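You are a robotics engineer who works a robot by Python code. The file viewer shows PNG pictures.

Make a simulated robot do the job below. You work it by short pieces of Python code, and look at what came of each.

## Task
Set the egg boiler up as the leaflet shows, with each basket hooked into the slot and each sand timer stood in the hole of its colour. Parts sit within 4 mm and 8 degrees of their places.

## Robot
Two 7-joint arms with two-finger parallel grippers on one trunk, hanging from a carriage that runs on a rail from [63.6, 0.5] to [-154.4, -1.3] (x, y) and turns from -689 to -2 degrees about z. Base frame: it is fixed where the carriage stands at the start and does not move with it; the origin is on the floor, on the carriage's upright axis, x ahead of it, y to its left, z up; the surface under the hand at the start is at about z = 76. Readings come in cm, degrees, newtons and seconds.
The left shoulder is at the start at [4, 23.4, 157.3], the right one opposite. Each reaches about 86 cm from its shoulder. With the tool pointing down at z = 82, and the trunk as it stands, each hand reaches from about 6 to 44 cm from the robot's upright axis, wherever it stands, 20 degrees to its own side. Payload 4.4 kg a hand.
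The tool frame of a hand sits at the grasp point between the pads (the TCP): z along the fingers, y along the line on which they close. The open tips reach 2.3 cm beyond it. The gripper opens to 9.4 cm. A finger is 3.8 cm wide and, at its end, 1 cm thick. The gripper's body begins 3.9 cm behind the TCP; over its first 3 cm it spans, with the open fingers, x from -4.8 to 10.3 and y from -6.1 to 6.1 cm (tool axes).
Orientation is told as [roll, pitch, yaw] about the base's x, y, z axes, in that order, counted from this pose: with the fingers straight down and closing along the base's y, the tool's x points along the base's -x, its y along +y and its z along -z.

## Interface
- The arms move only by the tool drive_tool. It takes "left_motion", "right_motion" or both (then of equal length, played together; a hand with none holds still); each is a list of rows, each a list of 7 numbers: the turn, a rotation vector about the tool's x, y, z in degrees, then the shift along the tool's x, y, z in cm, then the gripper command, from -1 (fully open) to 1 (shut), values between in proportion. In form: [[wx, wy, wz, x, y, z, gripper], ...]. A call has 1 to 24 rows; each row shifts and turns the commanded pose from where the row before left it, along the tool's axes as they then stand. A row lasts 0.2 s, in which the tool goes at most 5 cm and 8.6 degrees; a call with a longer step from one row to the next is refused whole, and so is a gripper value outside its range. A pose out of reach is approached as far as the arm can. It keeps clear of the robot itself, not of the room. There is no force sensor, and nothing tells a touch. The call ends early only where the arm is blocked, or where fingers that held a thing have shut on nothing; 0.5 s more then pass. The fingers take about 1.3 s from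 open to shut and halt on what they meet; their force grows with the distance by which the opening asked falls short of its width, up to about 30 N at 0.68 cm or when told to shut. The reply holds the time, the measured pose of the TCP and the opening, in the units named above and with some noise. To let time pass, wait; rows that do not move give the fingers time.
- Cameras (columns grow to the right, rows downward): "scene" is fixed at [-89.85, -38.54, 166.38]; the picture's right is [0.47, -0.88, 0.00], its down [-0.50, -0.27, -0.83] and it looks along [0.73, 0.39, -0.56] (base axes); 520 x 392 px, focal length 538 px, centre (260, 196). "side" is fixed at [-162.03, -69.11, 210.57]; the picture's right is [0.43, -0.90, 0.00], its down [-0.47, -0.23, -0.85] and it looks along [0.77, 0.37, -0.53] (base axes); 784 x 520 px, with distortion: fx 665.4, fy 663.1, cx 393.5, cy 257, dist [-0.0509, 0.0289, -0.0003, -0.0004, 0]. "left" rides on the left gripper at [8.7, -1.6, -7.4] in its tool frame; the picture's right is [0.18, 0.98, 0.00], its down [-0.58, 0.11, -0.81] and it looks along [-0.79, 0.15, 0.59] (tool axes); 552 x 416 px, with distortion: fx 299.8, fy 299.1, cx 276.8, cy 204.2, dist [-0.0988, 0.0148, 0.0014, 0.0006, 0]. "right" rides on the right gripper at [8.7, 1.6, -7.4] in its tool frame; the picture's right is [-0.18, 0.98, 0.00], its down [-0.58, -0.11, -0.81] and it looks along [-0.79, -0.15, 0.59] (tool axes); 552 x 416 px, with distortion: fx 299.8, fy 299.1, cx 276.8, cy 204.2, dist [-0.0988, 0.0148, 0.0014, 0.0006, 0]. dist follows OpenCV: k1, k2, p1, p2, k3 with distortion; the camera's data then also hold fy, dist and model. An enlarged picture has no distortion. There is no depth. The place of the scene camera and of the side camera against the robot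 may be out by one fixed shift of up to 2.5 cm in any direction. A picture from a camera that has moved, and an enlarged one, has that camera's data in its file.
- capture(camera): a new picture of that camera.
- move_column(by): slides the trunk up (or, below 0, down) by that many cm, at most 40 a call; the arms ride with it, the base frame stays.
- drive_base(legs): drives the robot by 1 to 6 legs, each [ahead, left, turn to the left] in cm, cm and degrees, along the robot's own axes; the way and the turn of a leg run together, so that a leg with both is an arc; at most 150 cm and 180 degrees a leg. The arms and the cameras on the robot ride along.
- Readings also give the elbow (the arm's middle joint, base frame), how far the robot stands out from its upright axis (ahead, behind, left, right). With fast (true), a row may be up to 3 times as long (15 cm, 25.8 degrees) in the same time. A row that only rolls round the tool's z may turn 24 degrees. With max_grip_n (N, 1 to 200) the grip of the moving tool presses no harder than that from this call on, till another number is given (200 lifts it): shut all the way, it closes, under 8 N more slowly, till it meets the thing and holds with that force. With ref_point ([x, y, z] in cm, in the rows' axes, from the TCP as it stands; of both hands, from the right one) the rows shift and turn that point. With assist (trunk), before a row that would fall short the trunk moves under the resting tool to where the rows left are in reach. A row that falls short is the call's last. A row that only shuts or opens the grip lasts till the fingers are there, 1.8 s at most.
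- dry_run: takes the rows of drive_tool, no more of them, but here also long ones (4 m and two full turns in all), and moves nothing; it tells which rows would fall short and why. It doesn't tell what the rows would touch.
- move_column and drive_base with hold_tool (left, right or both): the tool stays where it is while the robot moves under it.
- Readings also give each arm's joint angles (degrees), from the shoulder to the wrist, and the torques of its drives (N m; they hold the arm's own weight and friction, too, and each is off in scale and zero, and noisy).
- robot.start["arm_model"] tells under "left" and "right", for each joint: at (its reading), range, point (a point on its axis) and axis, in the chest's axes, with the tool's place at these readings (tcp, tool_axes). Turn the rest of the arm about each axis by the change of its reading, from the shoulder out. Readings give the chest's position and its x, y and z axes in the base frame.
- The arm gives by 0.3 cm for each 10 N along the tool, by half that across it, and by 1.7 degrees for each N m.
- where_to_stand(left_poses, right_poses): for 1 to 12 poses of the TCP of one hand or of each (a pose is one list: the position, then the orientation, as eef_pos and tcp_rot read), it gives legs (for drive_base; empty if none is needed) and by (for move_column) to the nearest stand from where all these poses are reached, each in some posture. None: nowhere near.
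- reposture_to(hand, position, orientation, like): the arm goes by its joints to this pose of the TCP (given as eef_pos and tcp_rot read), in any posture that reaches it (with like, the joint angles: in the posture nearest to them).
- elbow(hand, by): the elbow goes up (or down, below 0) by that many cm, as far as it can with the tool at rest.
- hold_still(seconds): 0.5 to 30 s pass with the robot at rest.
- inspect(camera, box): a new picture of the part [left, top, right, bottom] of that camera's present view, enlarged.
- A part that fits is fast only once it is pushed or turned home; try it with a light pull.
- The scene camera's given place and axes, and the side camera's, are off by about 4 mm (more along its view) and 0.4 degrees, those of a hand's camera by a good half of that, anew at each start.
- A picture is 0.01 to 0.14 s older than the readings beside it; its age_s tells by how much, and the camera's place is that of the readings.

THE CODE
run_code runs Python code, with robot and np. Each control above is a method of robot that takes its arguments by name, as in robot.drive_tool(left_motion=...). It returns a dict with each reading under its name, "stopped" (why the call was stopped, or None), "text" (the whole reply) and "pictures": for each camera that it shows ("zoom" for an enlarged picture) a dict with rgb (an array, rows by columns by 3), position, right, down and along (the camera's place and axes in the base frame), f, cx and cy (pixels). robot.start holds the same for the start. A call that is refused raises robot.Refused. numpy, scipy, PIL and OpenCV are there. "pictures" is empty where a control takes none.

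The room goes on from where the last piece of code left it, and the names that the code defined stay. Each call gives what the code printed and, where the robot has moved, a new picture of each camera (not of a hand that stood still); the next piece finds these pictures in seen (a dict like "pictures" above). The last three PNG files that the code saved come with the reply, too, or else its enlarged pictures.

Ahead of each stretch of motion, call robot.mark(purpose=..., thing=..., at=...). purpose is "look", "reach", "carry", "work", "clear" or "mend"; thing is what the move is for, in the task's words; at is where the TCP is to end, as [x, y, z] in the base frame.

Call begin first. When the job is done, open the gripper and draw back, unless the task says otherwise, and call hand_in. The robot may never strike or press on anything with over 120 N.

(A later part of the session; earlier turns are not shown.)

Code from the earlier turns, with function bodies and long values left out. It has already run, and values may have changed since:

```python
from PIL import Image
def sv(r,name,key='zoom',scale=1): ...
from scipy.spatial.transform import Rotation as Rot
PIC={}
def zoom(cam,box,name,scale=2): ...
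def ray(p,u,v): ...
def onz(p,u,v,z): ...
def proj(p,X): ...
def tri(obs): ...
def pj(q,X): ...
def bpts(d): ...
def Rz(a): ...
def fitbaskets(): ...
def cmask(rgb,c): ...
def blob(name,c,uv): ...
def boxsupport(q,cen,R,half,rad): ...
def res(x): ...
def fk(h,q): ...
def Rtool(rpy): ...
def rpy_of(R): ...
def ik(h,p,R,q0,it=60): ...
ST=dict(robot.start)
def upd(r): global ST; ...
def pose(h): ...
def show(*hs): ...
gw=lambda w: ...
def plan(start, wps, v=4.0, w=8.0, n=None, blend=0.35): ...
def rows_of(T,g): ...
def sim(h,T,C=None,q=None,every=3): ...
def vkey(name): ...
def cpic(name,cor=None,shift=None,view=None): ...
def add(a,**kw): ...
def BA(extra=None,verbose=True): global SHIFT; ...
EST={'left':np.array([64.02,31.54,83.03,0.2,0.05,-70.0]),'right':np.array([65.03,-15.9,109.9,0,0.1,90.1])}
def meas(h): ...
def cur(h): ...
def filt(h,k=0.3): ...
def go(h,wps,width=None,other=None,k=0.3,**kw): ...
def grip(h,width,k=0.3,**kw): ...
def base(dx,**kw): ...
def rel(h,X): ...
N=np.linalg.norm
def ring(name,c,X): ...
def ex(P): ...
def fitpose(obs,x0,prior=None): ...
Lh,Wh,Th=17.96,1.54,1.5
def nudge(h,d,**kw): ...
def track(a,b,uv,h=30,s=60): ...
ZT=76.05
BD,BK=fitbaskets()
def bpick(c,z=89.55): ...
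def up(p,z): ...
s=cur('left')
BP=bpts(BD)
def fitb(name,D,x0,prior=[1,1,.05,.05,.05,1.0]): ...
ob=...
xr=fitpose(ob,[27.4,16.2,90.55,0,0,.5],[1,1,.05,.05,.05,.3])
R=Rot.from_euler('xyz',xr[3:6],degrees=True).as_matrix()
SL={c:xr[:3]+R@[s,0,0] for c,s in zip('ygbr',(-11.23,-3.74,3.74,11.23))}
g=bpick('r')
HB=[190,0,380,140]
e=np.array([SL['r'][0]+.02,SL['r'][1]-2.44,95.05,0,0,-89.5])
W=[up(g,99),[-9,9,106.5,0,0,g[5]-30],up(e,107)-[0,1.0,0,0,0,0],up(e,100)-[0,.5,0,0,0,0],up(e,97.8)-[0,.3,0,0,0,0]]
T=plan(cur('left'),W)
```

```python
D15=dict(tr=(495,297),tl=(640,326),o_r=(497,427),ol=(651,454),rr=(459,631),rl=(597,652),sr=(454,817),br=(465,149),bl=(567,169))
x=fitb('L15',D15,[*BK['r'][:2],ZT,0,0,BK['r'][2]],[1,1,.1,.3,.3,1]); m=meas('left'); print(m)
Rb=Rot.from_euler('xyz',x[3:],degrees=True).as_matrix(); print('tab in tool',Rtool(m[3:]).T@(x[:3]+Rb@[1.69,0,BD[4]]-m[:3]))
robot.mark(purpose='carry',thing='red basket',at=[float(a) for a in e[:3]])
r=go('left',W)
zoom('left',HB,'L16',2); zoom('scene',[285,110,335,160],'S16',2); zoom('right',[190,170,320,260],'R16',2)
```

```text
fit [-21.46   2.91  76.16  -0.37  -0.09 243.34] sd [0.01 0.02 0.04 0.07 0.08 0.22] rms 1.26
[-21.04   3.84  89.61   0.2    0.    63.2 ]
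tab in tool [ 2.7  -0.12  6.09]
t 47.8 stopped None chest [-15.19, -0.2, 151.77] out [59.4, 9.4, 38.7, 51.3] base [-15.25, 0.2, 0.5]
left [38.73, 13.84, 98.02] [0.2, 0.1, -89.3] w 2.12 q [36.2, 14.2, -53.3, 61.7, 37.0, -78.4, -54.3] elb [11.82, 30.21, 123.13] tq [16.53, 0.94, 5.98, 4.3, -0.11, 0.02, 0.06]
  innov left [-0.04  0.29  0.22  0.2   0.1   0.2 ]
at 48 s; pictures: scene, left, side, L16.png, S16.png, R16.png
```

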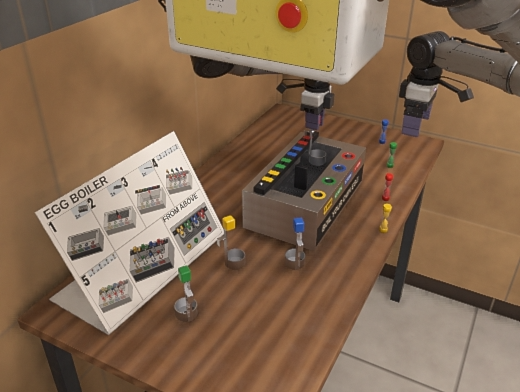

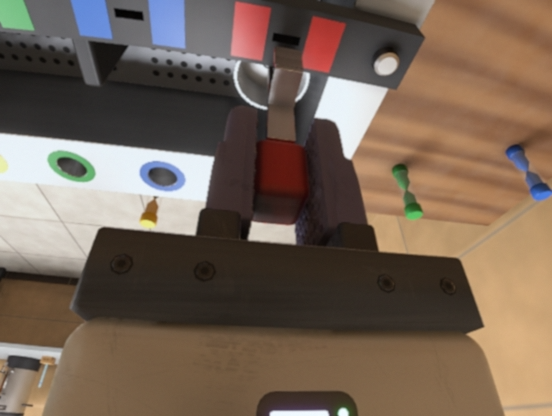

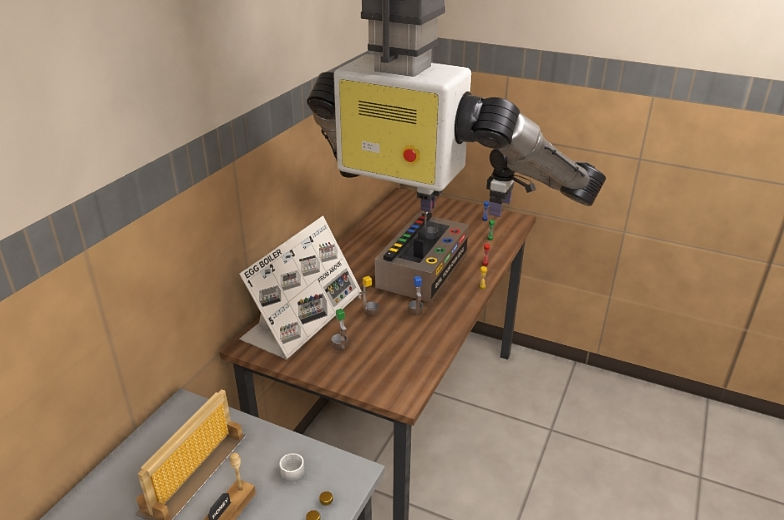

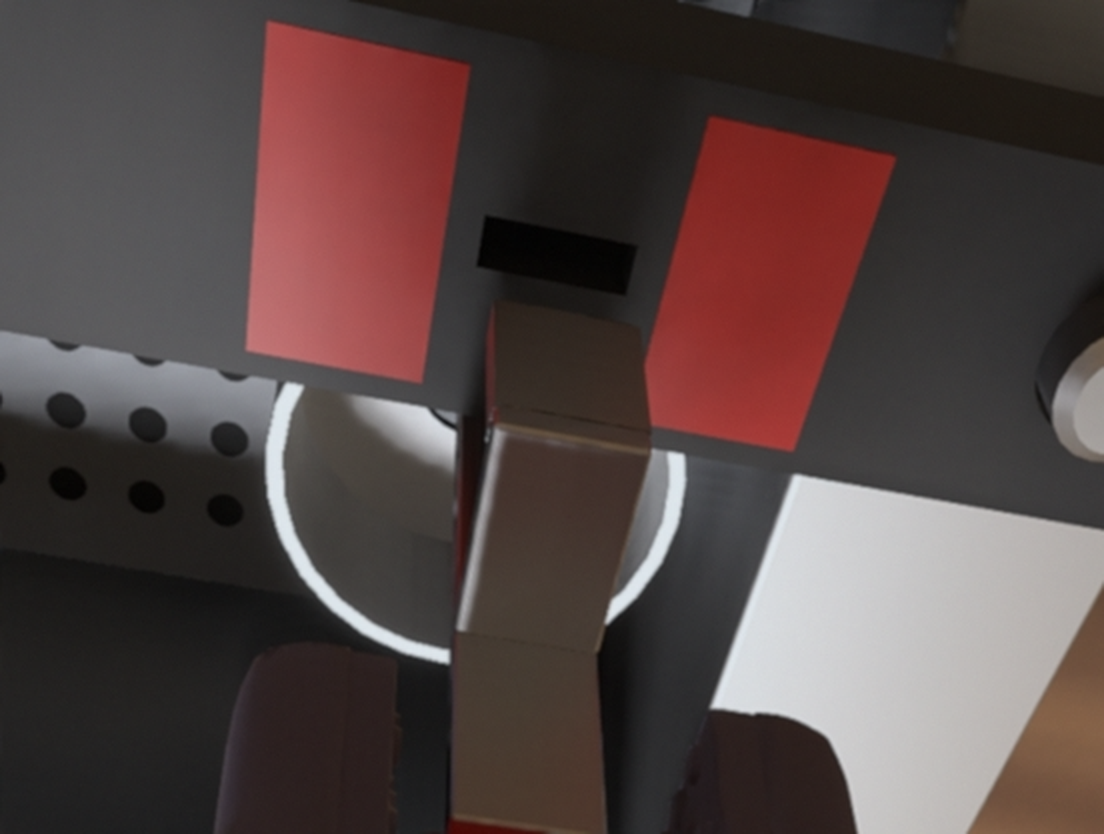

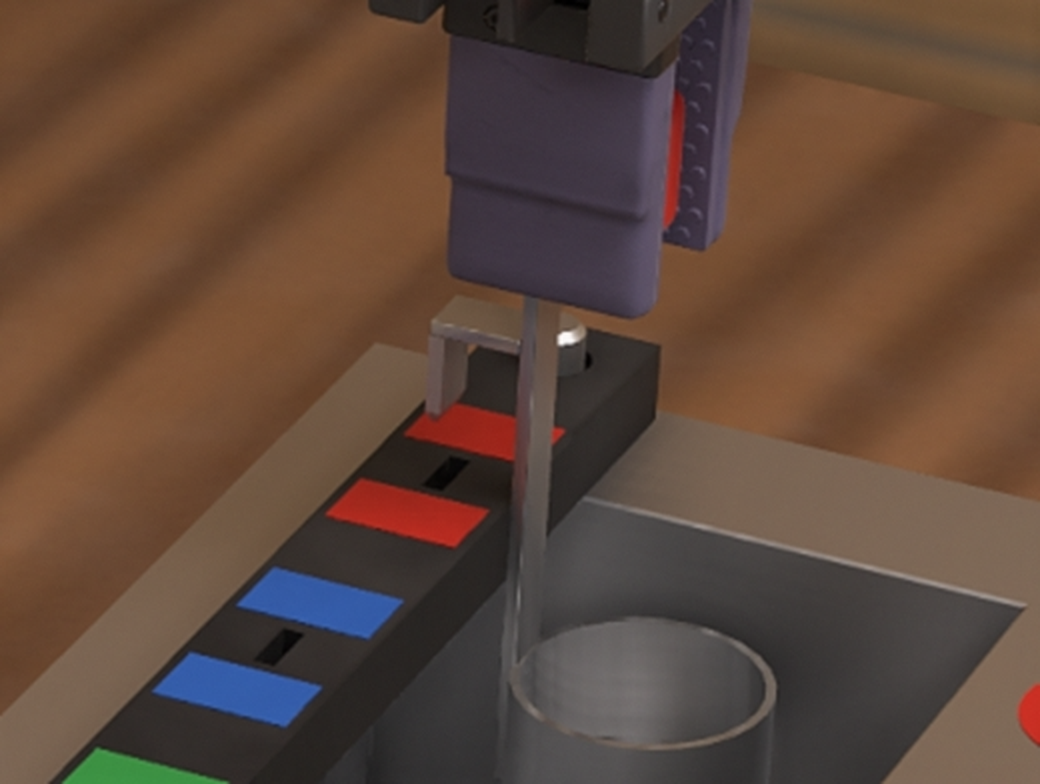

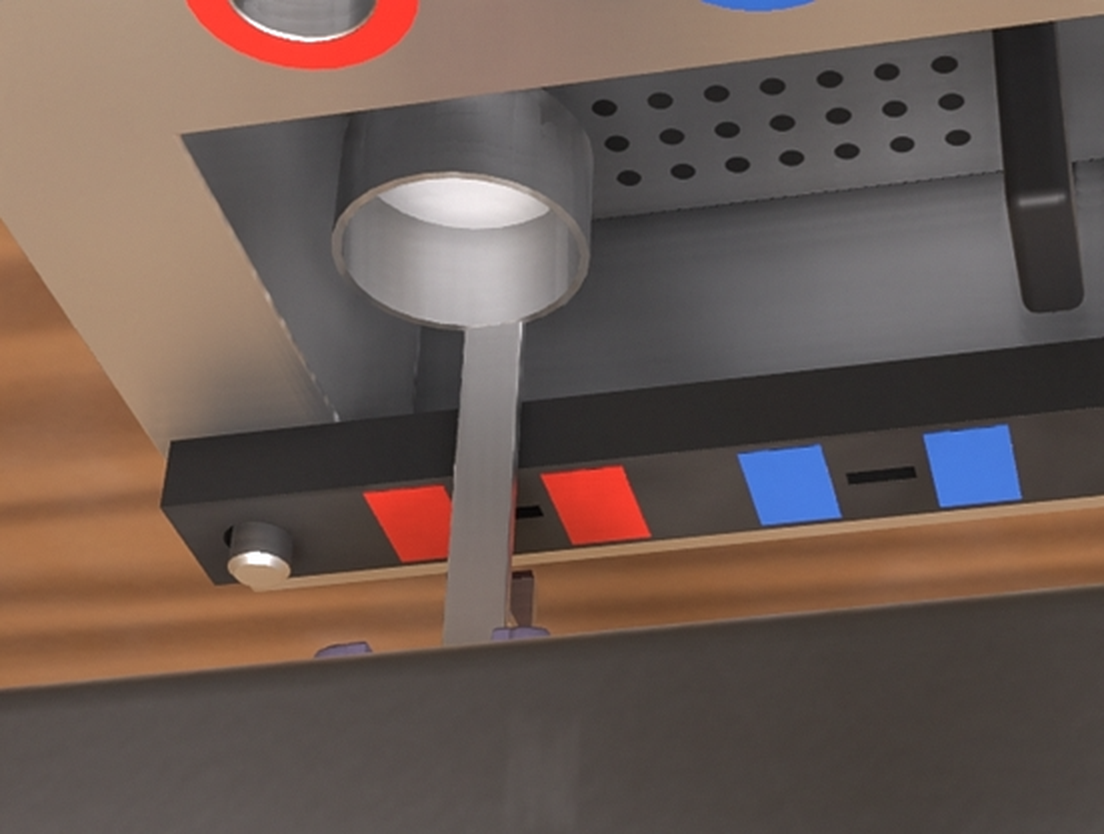

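```python
def hookoff(Ln,slotL,tabL,topL,Sn,slotS,topS,tabS=None):
    # slot corners order: x-y+, x+y+, x+y-, x-y-
    qL=cpic(Ln); qS=cpic(Sn); z=90.57
    A=np.array([onz(qL,*uv,z) for uv in slotL]); B=np.array([onz(qS,*uv,z) for uv in slotS])
    print('slot L',A.mean(0),'size',N(A[1]+A[2]-A[0]-A[3])/2,N(A[0]+A[1]-A[2]-A[3])/2,'slot S',B.mean(0))
    qL['position']=qL['position']+B.mean(0)-A.mean(0); c=B.mean(0)
    top=[tri([(qL,*a),(qS,*b)]) for a,b in zip(topL,topS)]; print('top',[(t[0]-c,t[1]) for t in top])
    zt=np.mean([t[0][2] for t in top])-(BD[2]-BD[4])
    if tabS is not None: print('tab corner',tri([(qL,*tabL[0]),(qS,*tabS)])[0]-c)
    t=np.array([onz(qL,*uv,zt) for uv in tabL])-c; print('tab outer',t.ravel(),'mid',t.mean(0))
    tt=np.array([onz(qL,*uv,zt+BD[2]-BD[4]) for uv in topL]); ang=lambda d:np.degrees(np.arctan2(d[1],d[0]))
    print('yaw tab',ang(t[1]-t[0]),ang(tt[1]-tt[0]),'slot',ang(A[1]+A[2]-A[0]-A[3]))
np.set_printoptions(precision=3)
hookoff('L16',[(485,215),(638,246),(626,295),(476,266)],[(495,299),(640,327)],[(497,427),(651,454)],'S16',[(423,486),(452,456),(470,460),(441,490)],[(431,321),(457,295)],(427,414))
def crop(name,box,k,out):
    im=Image.fromarray(PIC[name]['rgb']).crop(box); a=np.array(im.resize((im.width*k,im.height*k),Image.BICUBIC)).astype(float)
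    Image.fromarray((255*(a/255)**.6).astype(np.uint8)).save(out)
crop('S16',(380,280,580,520),4,'a.png'); crop('L16',(450,190,690,480),3,'b.png')
```

```text
slot L [38.763 16.278 90.57 ] size 1.3590364496773115 0.4242829412216871 slot S [38.813 16.309 90.57 ]
top [(array([-0.612,  0.223,  3.399]), [0.01, 0.01]), (array([0.562, 0.232, 3.402]), [0.01, 0.01])]
tab corner [-0.604  0.212  1.464]
tab outer [-0.61   0.239  1.52   0.593  0.246  1.52 ] mid [-0.008  0.242  1.52 ]
yaw tab 0.3571583566640882 0.6493229239339616 slot 0.3930421595653662
at 48 s; pictures: a.png, b.png
```

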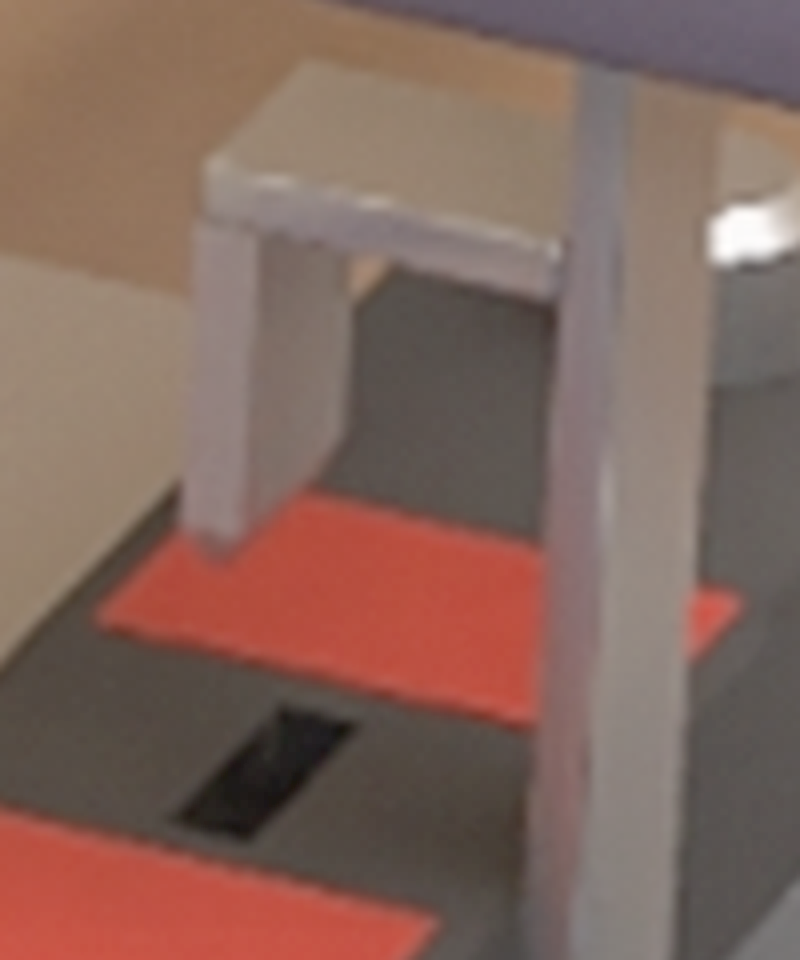

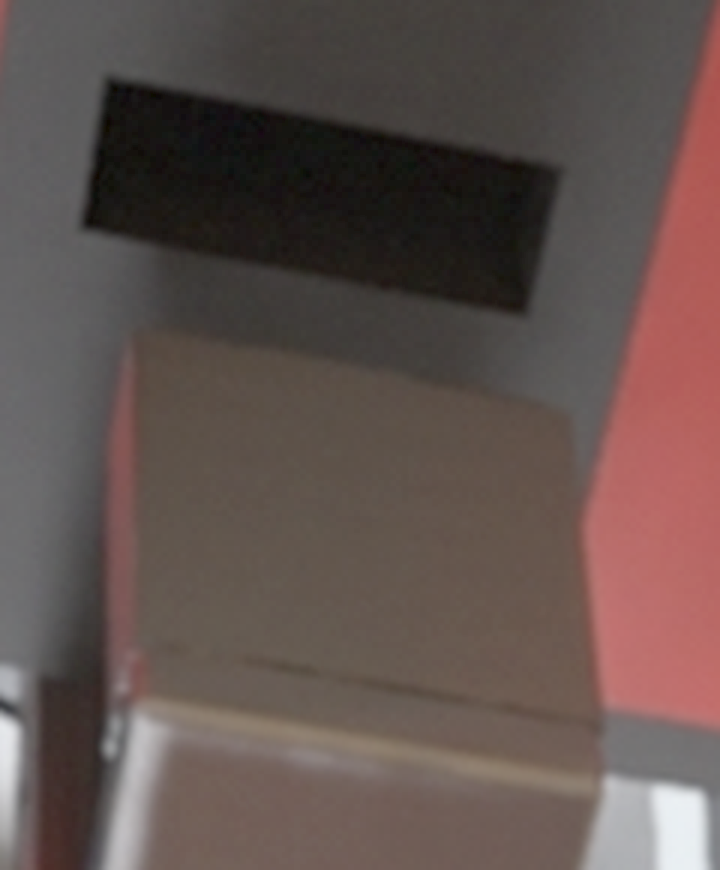

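```python
r=nudge('left',[0.015,-0.09,-1.15],v=1)
zoom('left',HB,'L17',2); zoom('scene',[285,110,335,160],'S17',2)
crop('S17',(380,280,580,520),4,'a.png'); crop('L17',(450,190,690,480),3,'b.png')
```

```text
t 48.8 stopped None chest [-15.19, -0.19, 151.77] out [59.3, 9.4, 37.9, 51.3] base [-15.25, 0.2, 0.5]
left [38.82, 13.6, 96.71] [0.3, 0.1, -89.4] w 2.12 q [36.1, 13.1, -53.5, 58.7, 36.6, -76.4, -55.0] elb [11.68, 29.51, 122.94] tq [16.91, -0.53, 5.64, 4.13, -0.1, 0.05, 0.07]
  innov left [ 0.049  0.056 -0.006  0.24   0.07   0.04 ]
at 49 s; pictures: scene, left, side, S17.png, a.png, b.png
```

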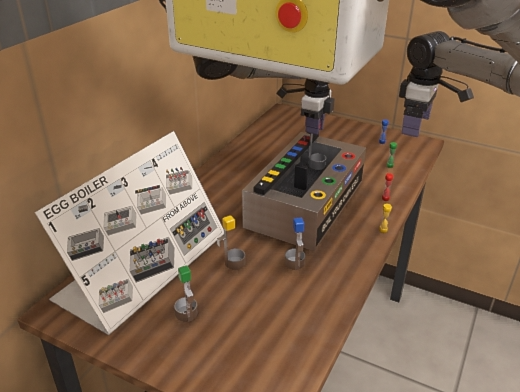

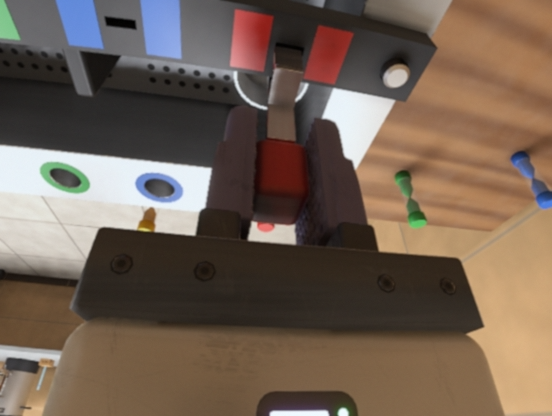

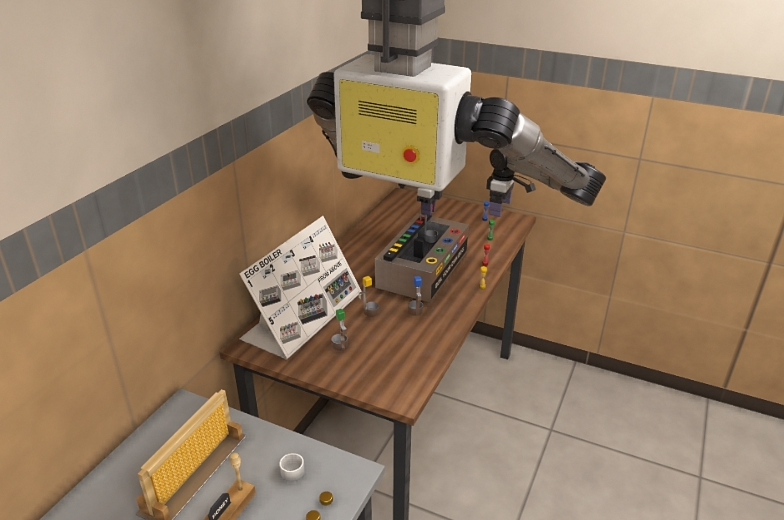

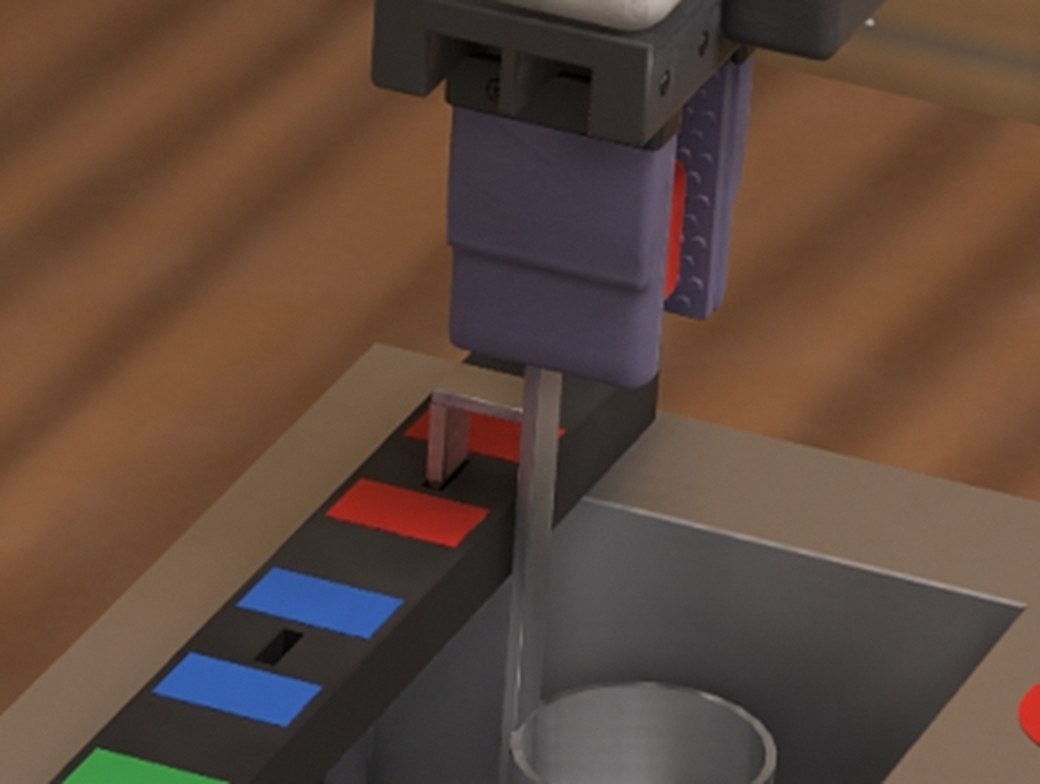

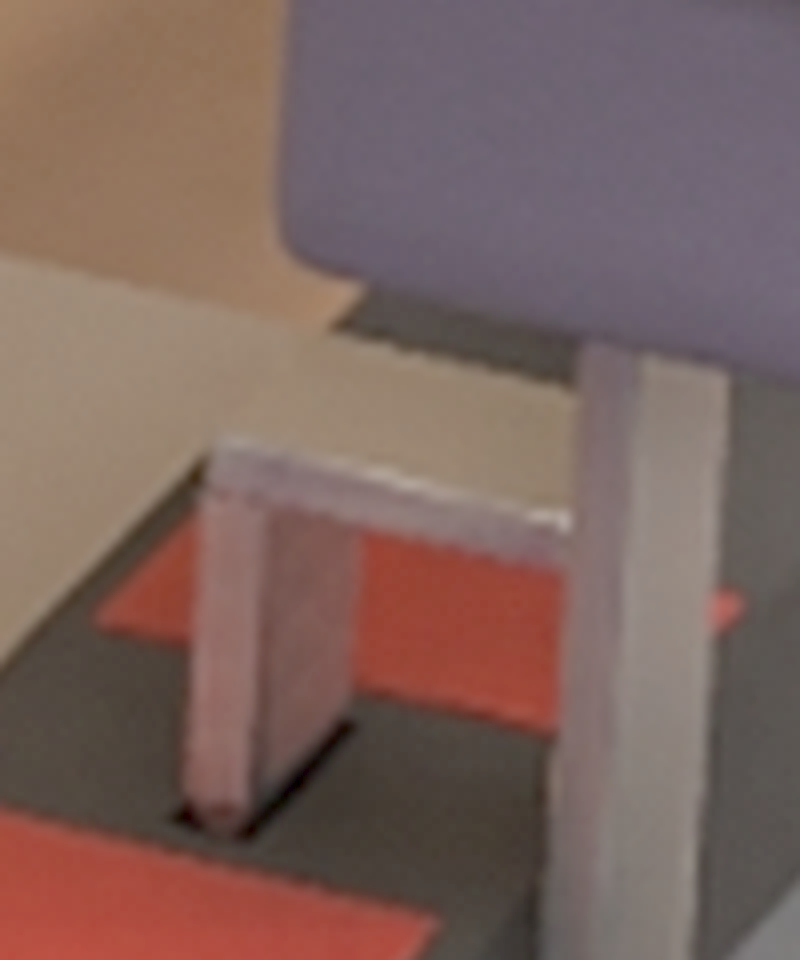

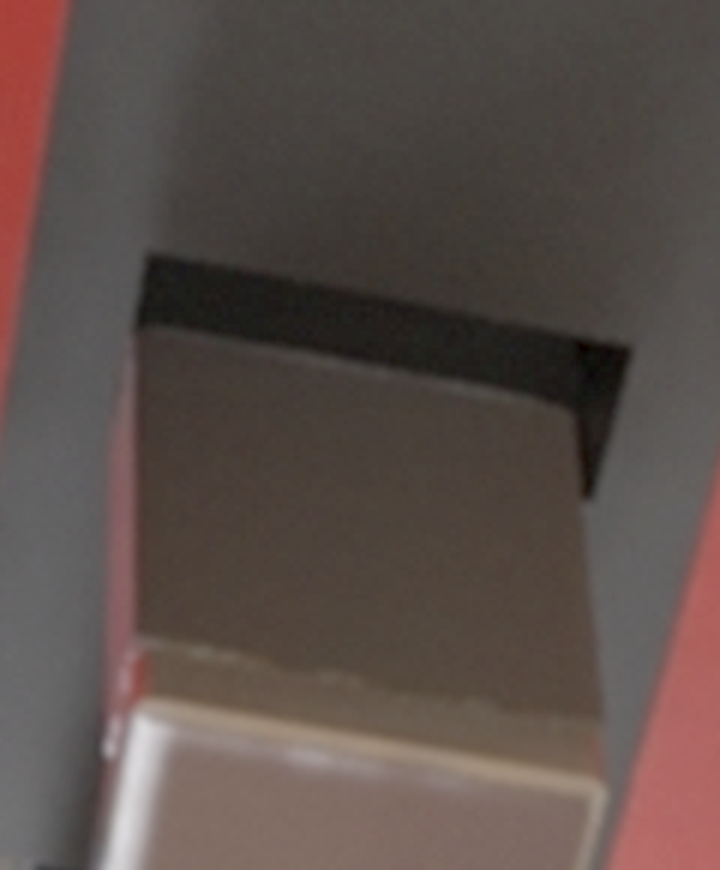

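```python
q=cpic('L17'); A=np.array([onz(q,450+148/3,190+253/3,90.57),onz(q,450+633/3,190+348/3,90.57)]); t=np.array([onz(q,495,299,90.82),onz(q,640.5,326.5,90.82)])
d=A.mean(0)-t.mean(0)-[0,.062,0]; print(d,t-A)
c=cur('left'); d=np.clip(d,-.1,.1)
r=go('left',[c+[d[0],d[1],-.1,0,0,0],c+[d[0],d[1],-.8,0,0,0]],v=0.35)
zoom('left',HB,'L18',2); s1=track('L17','L18',(575,440),h=90,s=40); print(s1)
if N(np.array(s1[0])-[575,440])<3 and meas('left')[2]<c[2]-.55:
    r=nudge('left',[0,0,-1.05],v=.6)
zoom('left',HB,'L19',2); zoom('scene',[285,110,335,160],'S19',2); zoom('right',[190,170,320,260],'R19',2)
```

```text
[ 0.094  0.016 -0.25 ] [[-0.021 -0.08   0.25 ]
 [-0.167 -0.076  0.25 ]]
t 49.8 stopped None chest [-15.19, -0.2, 151.77] out [59.5, 9.4, 37.3, 51.3] base [-15.25, 0.2, 0.5]
left [38.89, 13.72, 95.78] [0.2, 0.2, -89.5] w 2.12 q [36.3, 12.2, -53.6, 56.1, 36.5, -74.7, -56.0] elb [11.91, 28.99, 123.12] tq [16.57, -0.74, 5.38, 3.85, -0.02, 0.06, 0.05]
  innov left [ 0.01   0.143 -0.134  0.068  0.149 -0.072]
((np.float64(575.1346488147974), np.float64(440.23122192919254)), np.float32(0.9241256))
t 51.0 stopped None chest [-15.18, -0.19, 151.78] out [59.5, 9.4, 36.8, 51.3] base [-15.25, 0.2, 0.5]
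left [38.88, 13.51, 95.01] [0.1, 0.2, -89.4] w 2.12 q [36.4, 11.3, -53.7, 53.6, 36.5, -73.3, -56.8] elb [12.17, 28.28, 122.89] tq [16.54, -0.77, 5.02, 3.2, -0.07, 0.21, -0.07]
  innov left [-0.003 -0.11   0.186 -0.052  0.104  0.05 ]
at 51 s; pictures: scene, left, side, L19.png, S19.png, R19.png
```

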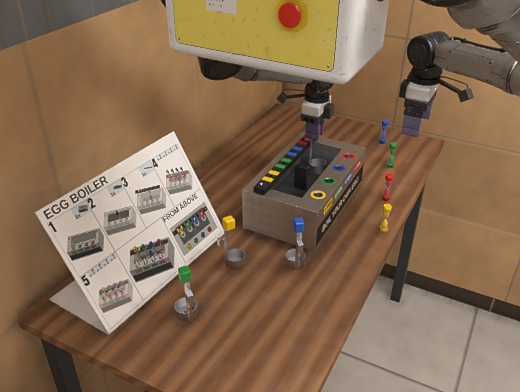

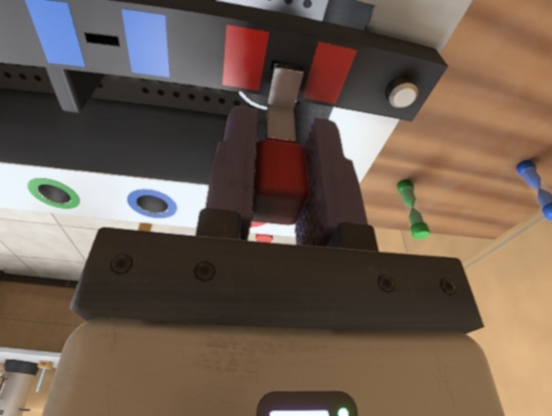

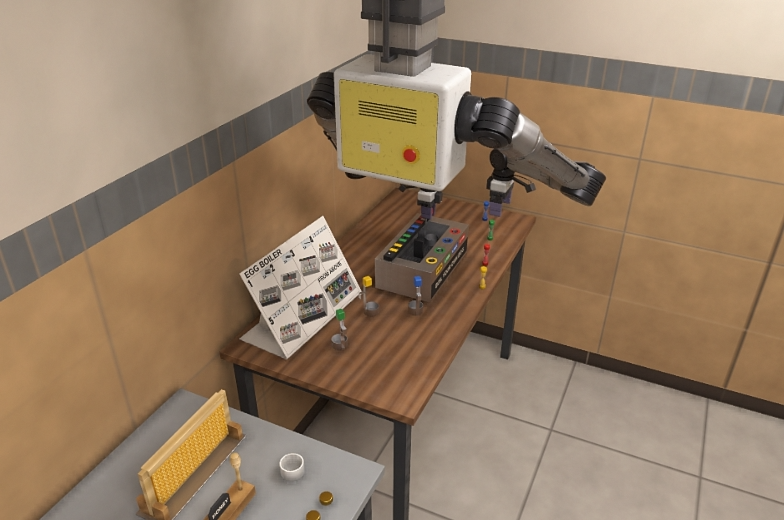

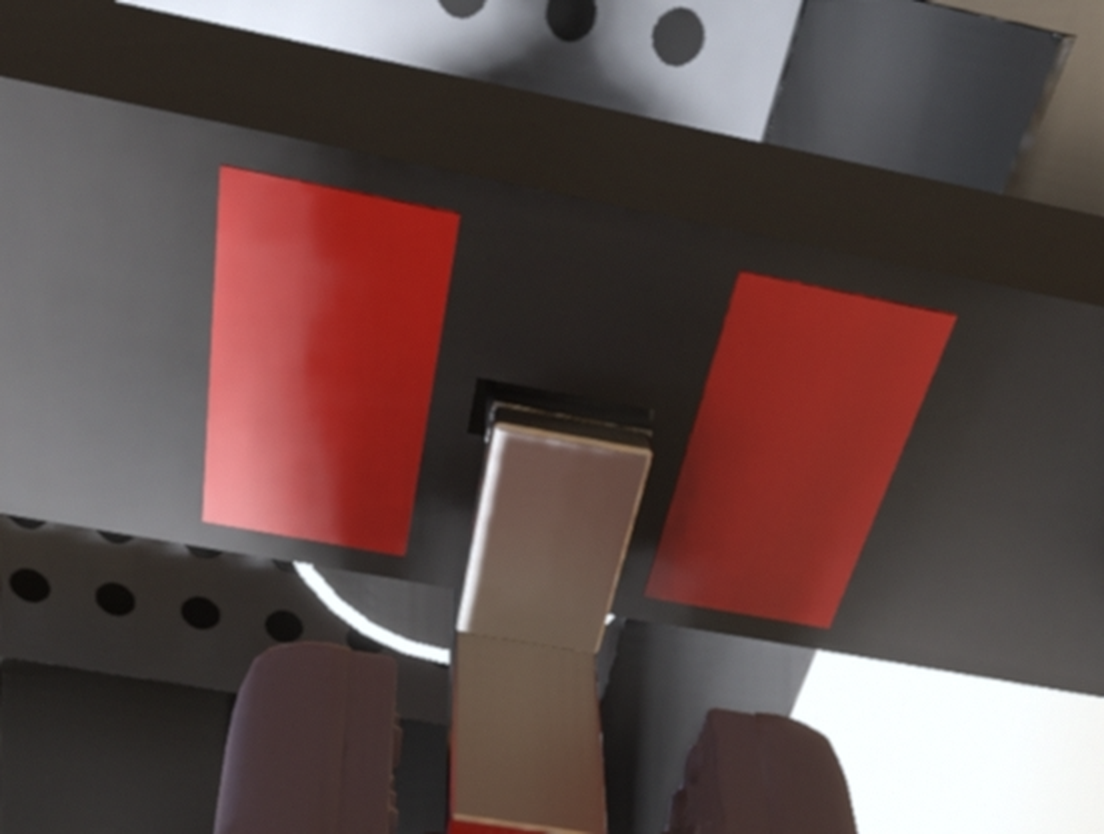

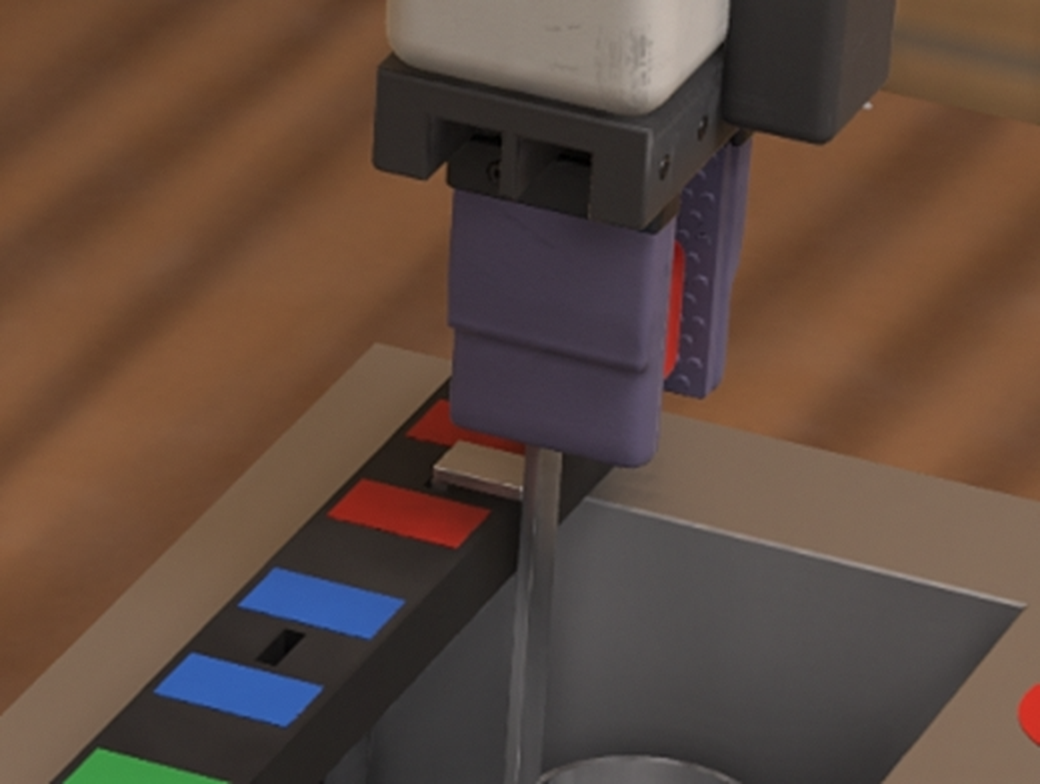

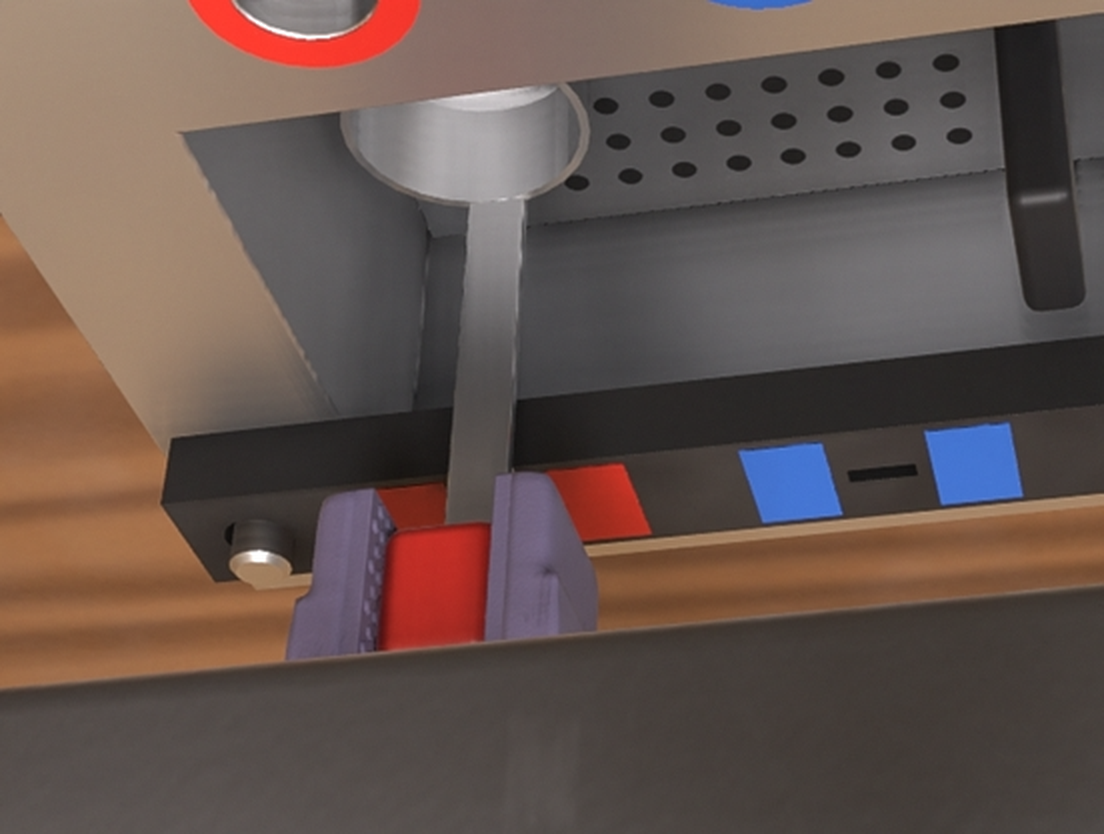

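```python
def maxel(h,T):
    C=np.array(ST['chest position']); q=np.array(ST[h+'_joint angles']); E=[];Q=[]
    for t in T: q,e,el=ik(h,t[:3]-C,Rtool(t[3:]),q); E.append(el+C); Q.append(q)
    E=np.array(E);Q=np.array(Q); print('elbow min',E.min(0).round(1),'max',E.max(0).round(1),'q',Q.min(0).round(),Q.max(0).round()); return E[:,1].max()
BK['b'][:2]+=[-.05,-.08]; g=bpick('b'); s=cur('left')
W=[up(s,102),up(g,97.5),up(g,94)]
assert maxel('left',plan(s,W))<38
robot.mark(purpose='clear',thing='red basket',at=[float(a) for a in s[:3]])
r=grip('left',4.8)
robot.mark(purpose='reach',thing='blue basket',at=[float(a) for a in g[:3]])
r=go('left',[up(cur('left'),102)]+W[1:])
zoom('left',HB,'L20',2); zoom('scene',[265,110,345,190],'S20',2)
```

```text
elbow min [-23.6  21.  114.3] max [ 12.2  32.2 123.4] q [-23.  -0. -54.  54. -14. -97. -57.] [ 36.  17. -38. 109.  37. -73.  75.]
t 52.0 stopped None chest [-15.18, -0.19, 151.77] out [59.5, 9.4, 36.7, 51.3] base [-15.24, 0.2, 0.5]
left [38.98, 13.65, 94.92] [0.1, 0.2, -89.4] w 4.83 q [36.4, 11.2, -53.6, 53.3, 36.5, -73.1, -56.9] elb [12.39, 28.28, 122.86] tq [16.34, 0.04, 5.12, 4.1, -0.08, 0.06, 0.02]
  innov left [ 0.098  0.063  0.04  -0.037  0.073  0.035]
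t 56.4 stopped None chest [-15.18, -0.2, 151.76] out [49.8, 16.0, 30.2, 51.3] base [-15.24, 0.2, 0.5]
left [2.08, 1.49, 94.25] [-0.3, 0.3, 38.6] w 4.83 q [-22.9, -0.8, -37.2, 102.8, -13.9, -84.7, 74.3] elb [-23.68, 20.87, 116.47] tq [-0.87, -5.8, -3.5, 5.05, 0.1, 0.05, -0.03]
  innov left [ 0.027  0.2    0.25  -0.3    0.3    0.169]
at 56 s; pictures: scene, left, side, L20.png, S20.png
```

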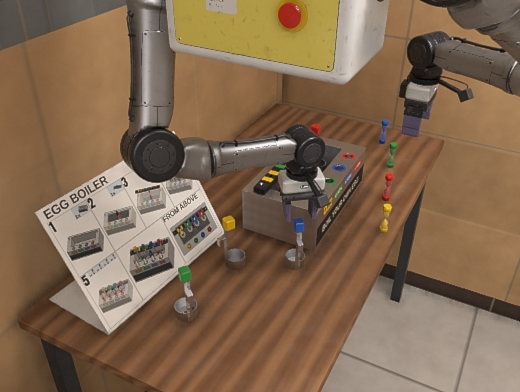

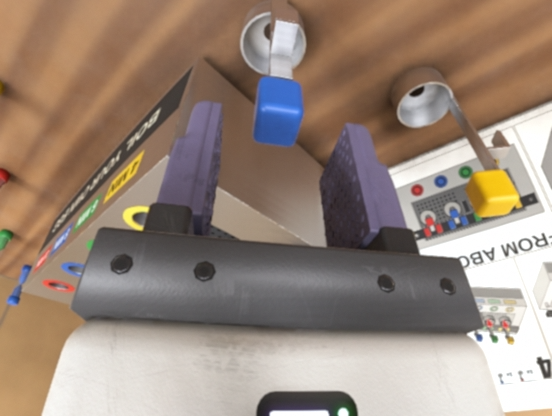

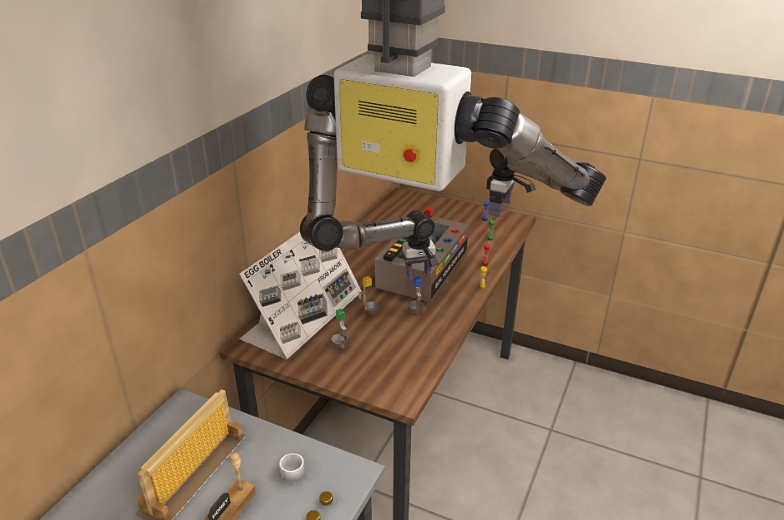

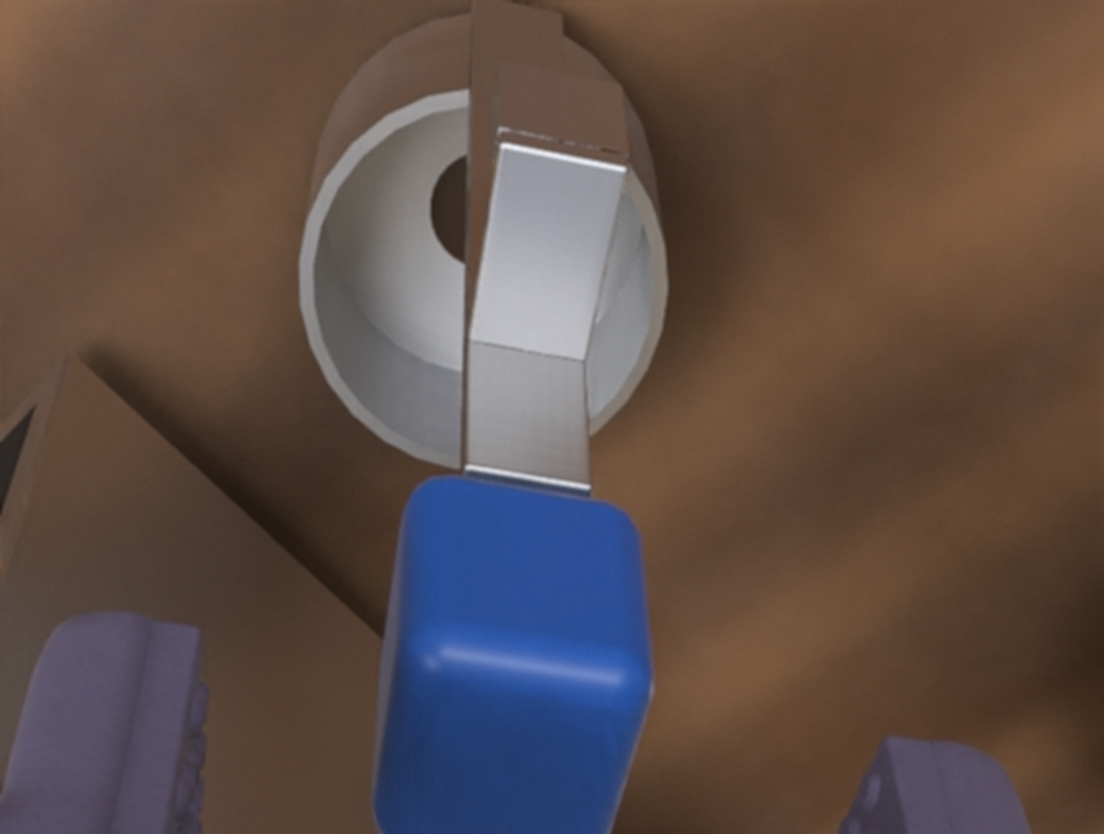

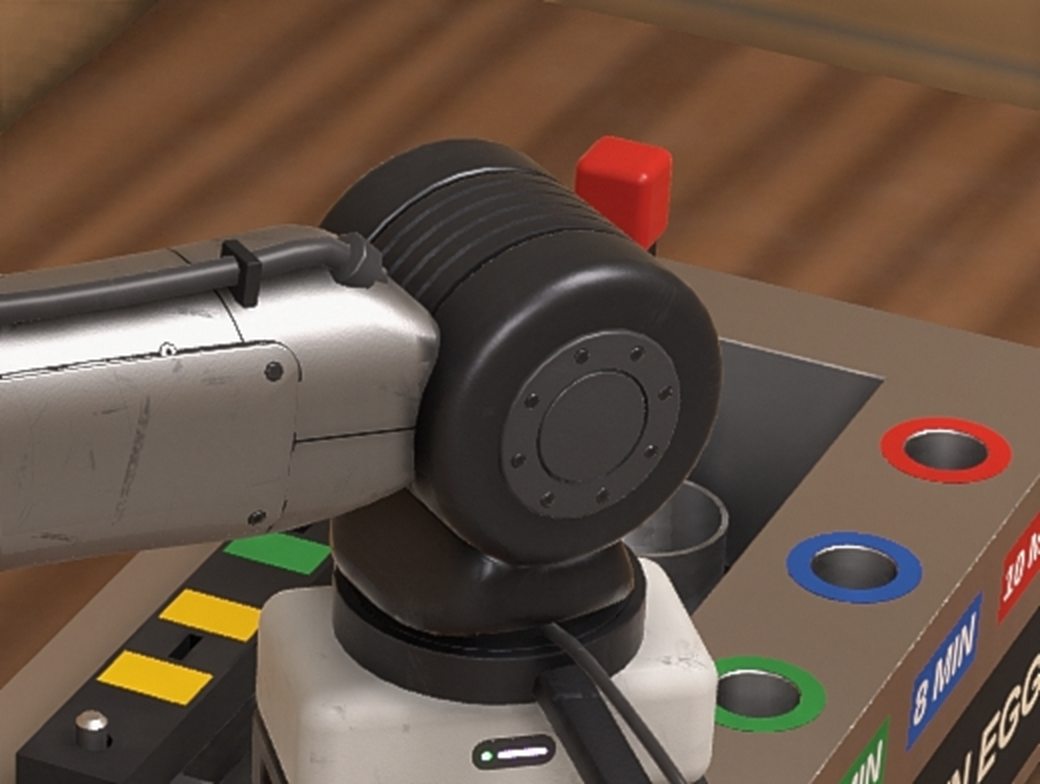

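```python
def grab(c,name,D):
    x=fitb(name,D,[*BK[c][:2],ZT,0,0,BK[c][2]],[1,1,.15,.15,.15,1]); off=(cur('left')-meas('left'))*.6
    print('was',BK[c]); BK[c]=np.array([x[0]+off[0],x[1]+off[1],(x[5]+BK[c][2])/2]); g=bpick(c)
    assert N((g-cur('left'))[:2])<.7
    go('left',[g],v=2.5); grip('left',0); assert 1.9<ST['left_width']<2.3
    return g
def inhand(name):
    # follow the hook's corners from the red basket's picture
    zoom('left',HB,name,2); D={}
    for k in ['o_r','ol']:
        t,sc=track('L15',name,D15[k],h=22,s=50); D[k]=t; print(k,np.array(t)-D15[k],round(sc,2))
    q=cpic(name); m=meas('left'); R=Rtool(m[3:]); P=[]
    for k in D:
        o,d=ray(q,*D[k]); o=R.T@(o-m[:3]); d=R.T@d; P.append(o+d*(4.22-o[2])/d[2])
    P=np.mean(P,0); print('hook outer top in tool',P); return P
g=grab('b','L20',dict(o_r=(502,145),ol=(625,171),rr=(469,341),rl=(583,361),sr=(465,467),sl=(589,488),bl=(562,13)))
P=inhand('L21')
q=cpic('L15'); m=np.array([-21.04,3.84,89.61,.2,0,63.2]); R=Rtool(m[3:]); o,d=ray(q,574,440.5); o=R.T@(o-m[:3]); d=R.T@d; print('red was',o+d*(4.22-o[2])/d[2])
```

```text
fit [  1.233   0.618  76.1    -0.123  -0.183 218.766] sd [0.019 0.023 0.06  0.089 0.093 0.297] rms 0.61
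was [  1.474   0.83  218.431]
t 57.5 stopped None chest [-15.18, -0.2, 151.76] out [49.8, 15.2, 30.1, 51.3] base [-15.25, 0.2, 0.5]
left [1.93, 1.16, 89.44] [-0.2, 0.2, 38.5] w 4.83 q [-21.2, -1.4, -36.2, 93.0, -13.5, -76.6, 75.3] elb [-22.63, 20.45, 115.91] tq [-0.29, -6.51, -3.16, 4.68, 0.08, 0.12, 0.03]
  innov left [ 0.13   0.164 -0.11  -0.2    0.2   -0.098]
t 58.5 stopped None chest [-15.19, -0.19, 151.76] out [49.8, 15.2, 30.1, 51.3] base [-15.25, 0.2, 0.5]
left [1.93, 1.17, 89.44] [-0.2, 0.2, 38.5] w 2.16 q [-21.2, -1.4, -36.2, 93.0, -13.5, -76.6, 75.3] elb [-22.63, 20.45, 115.91] tq [-0.06, -6.3, -3.07, 4.9, 0.04, 0.08, 0.01]
  innov left [ 0.091  0.125 -0.077 -0.14   0.14  -0.069]
o_r [-6.243 30.392] 0.98
ol [-5.759 29.543] 0.97
hook outer top in tool [2.61  0.012 4.22 ]
red was [ 2.785 -0.126  4.22 ]
at 59 s; pictures: scene, left, side, L21.png
```

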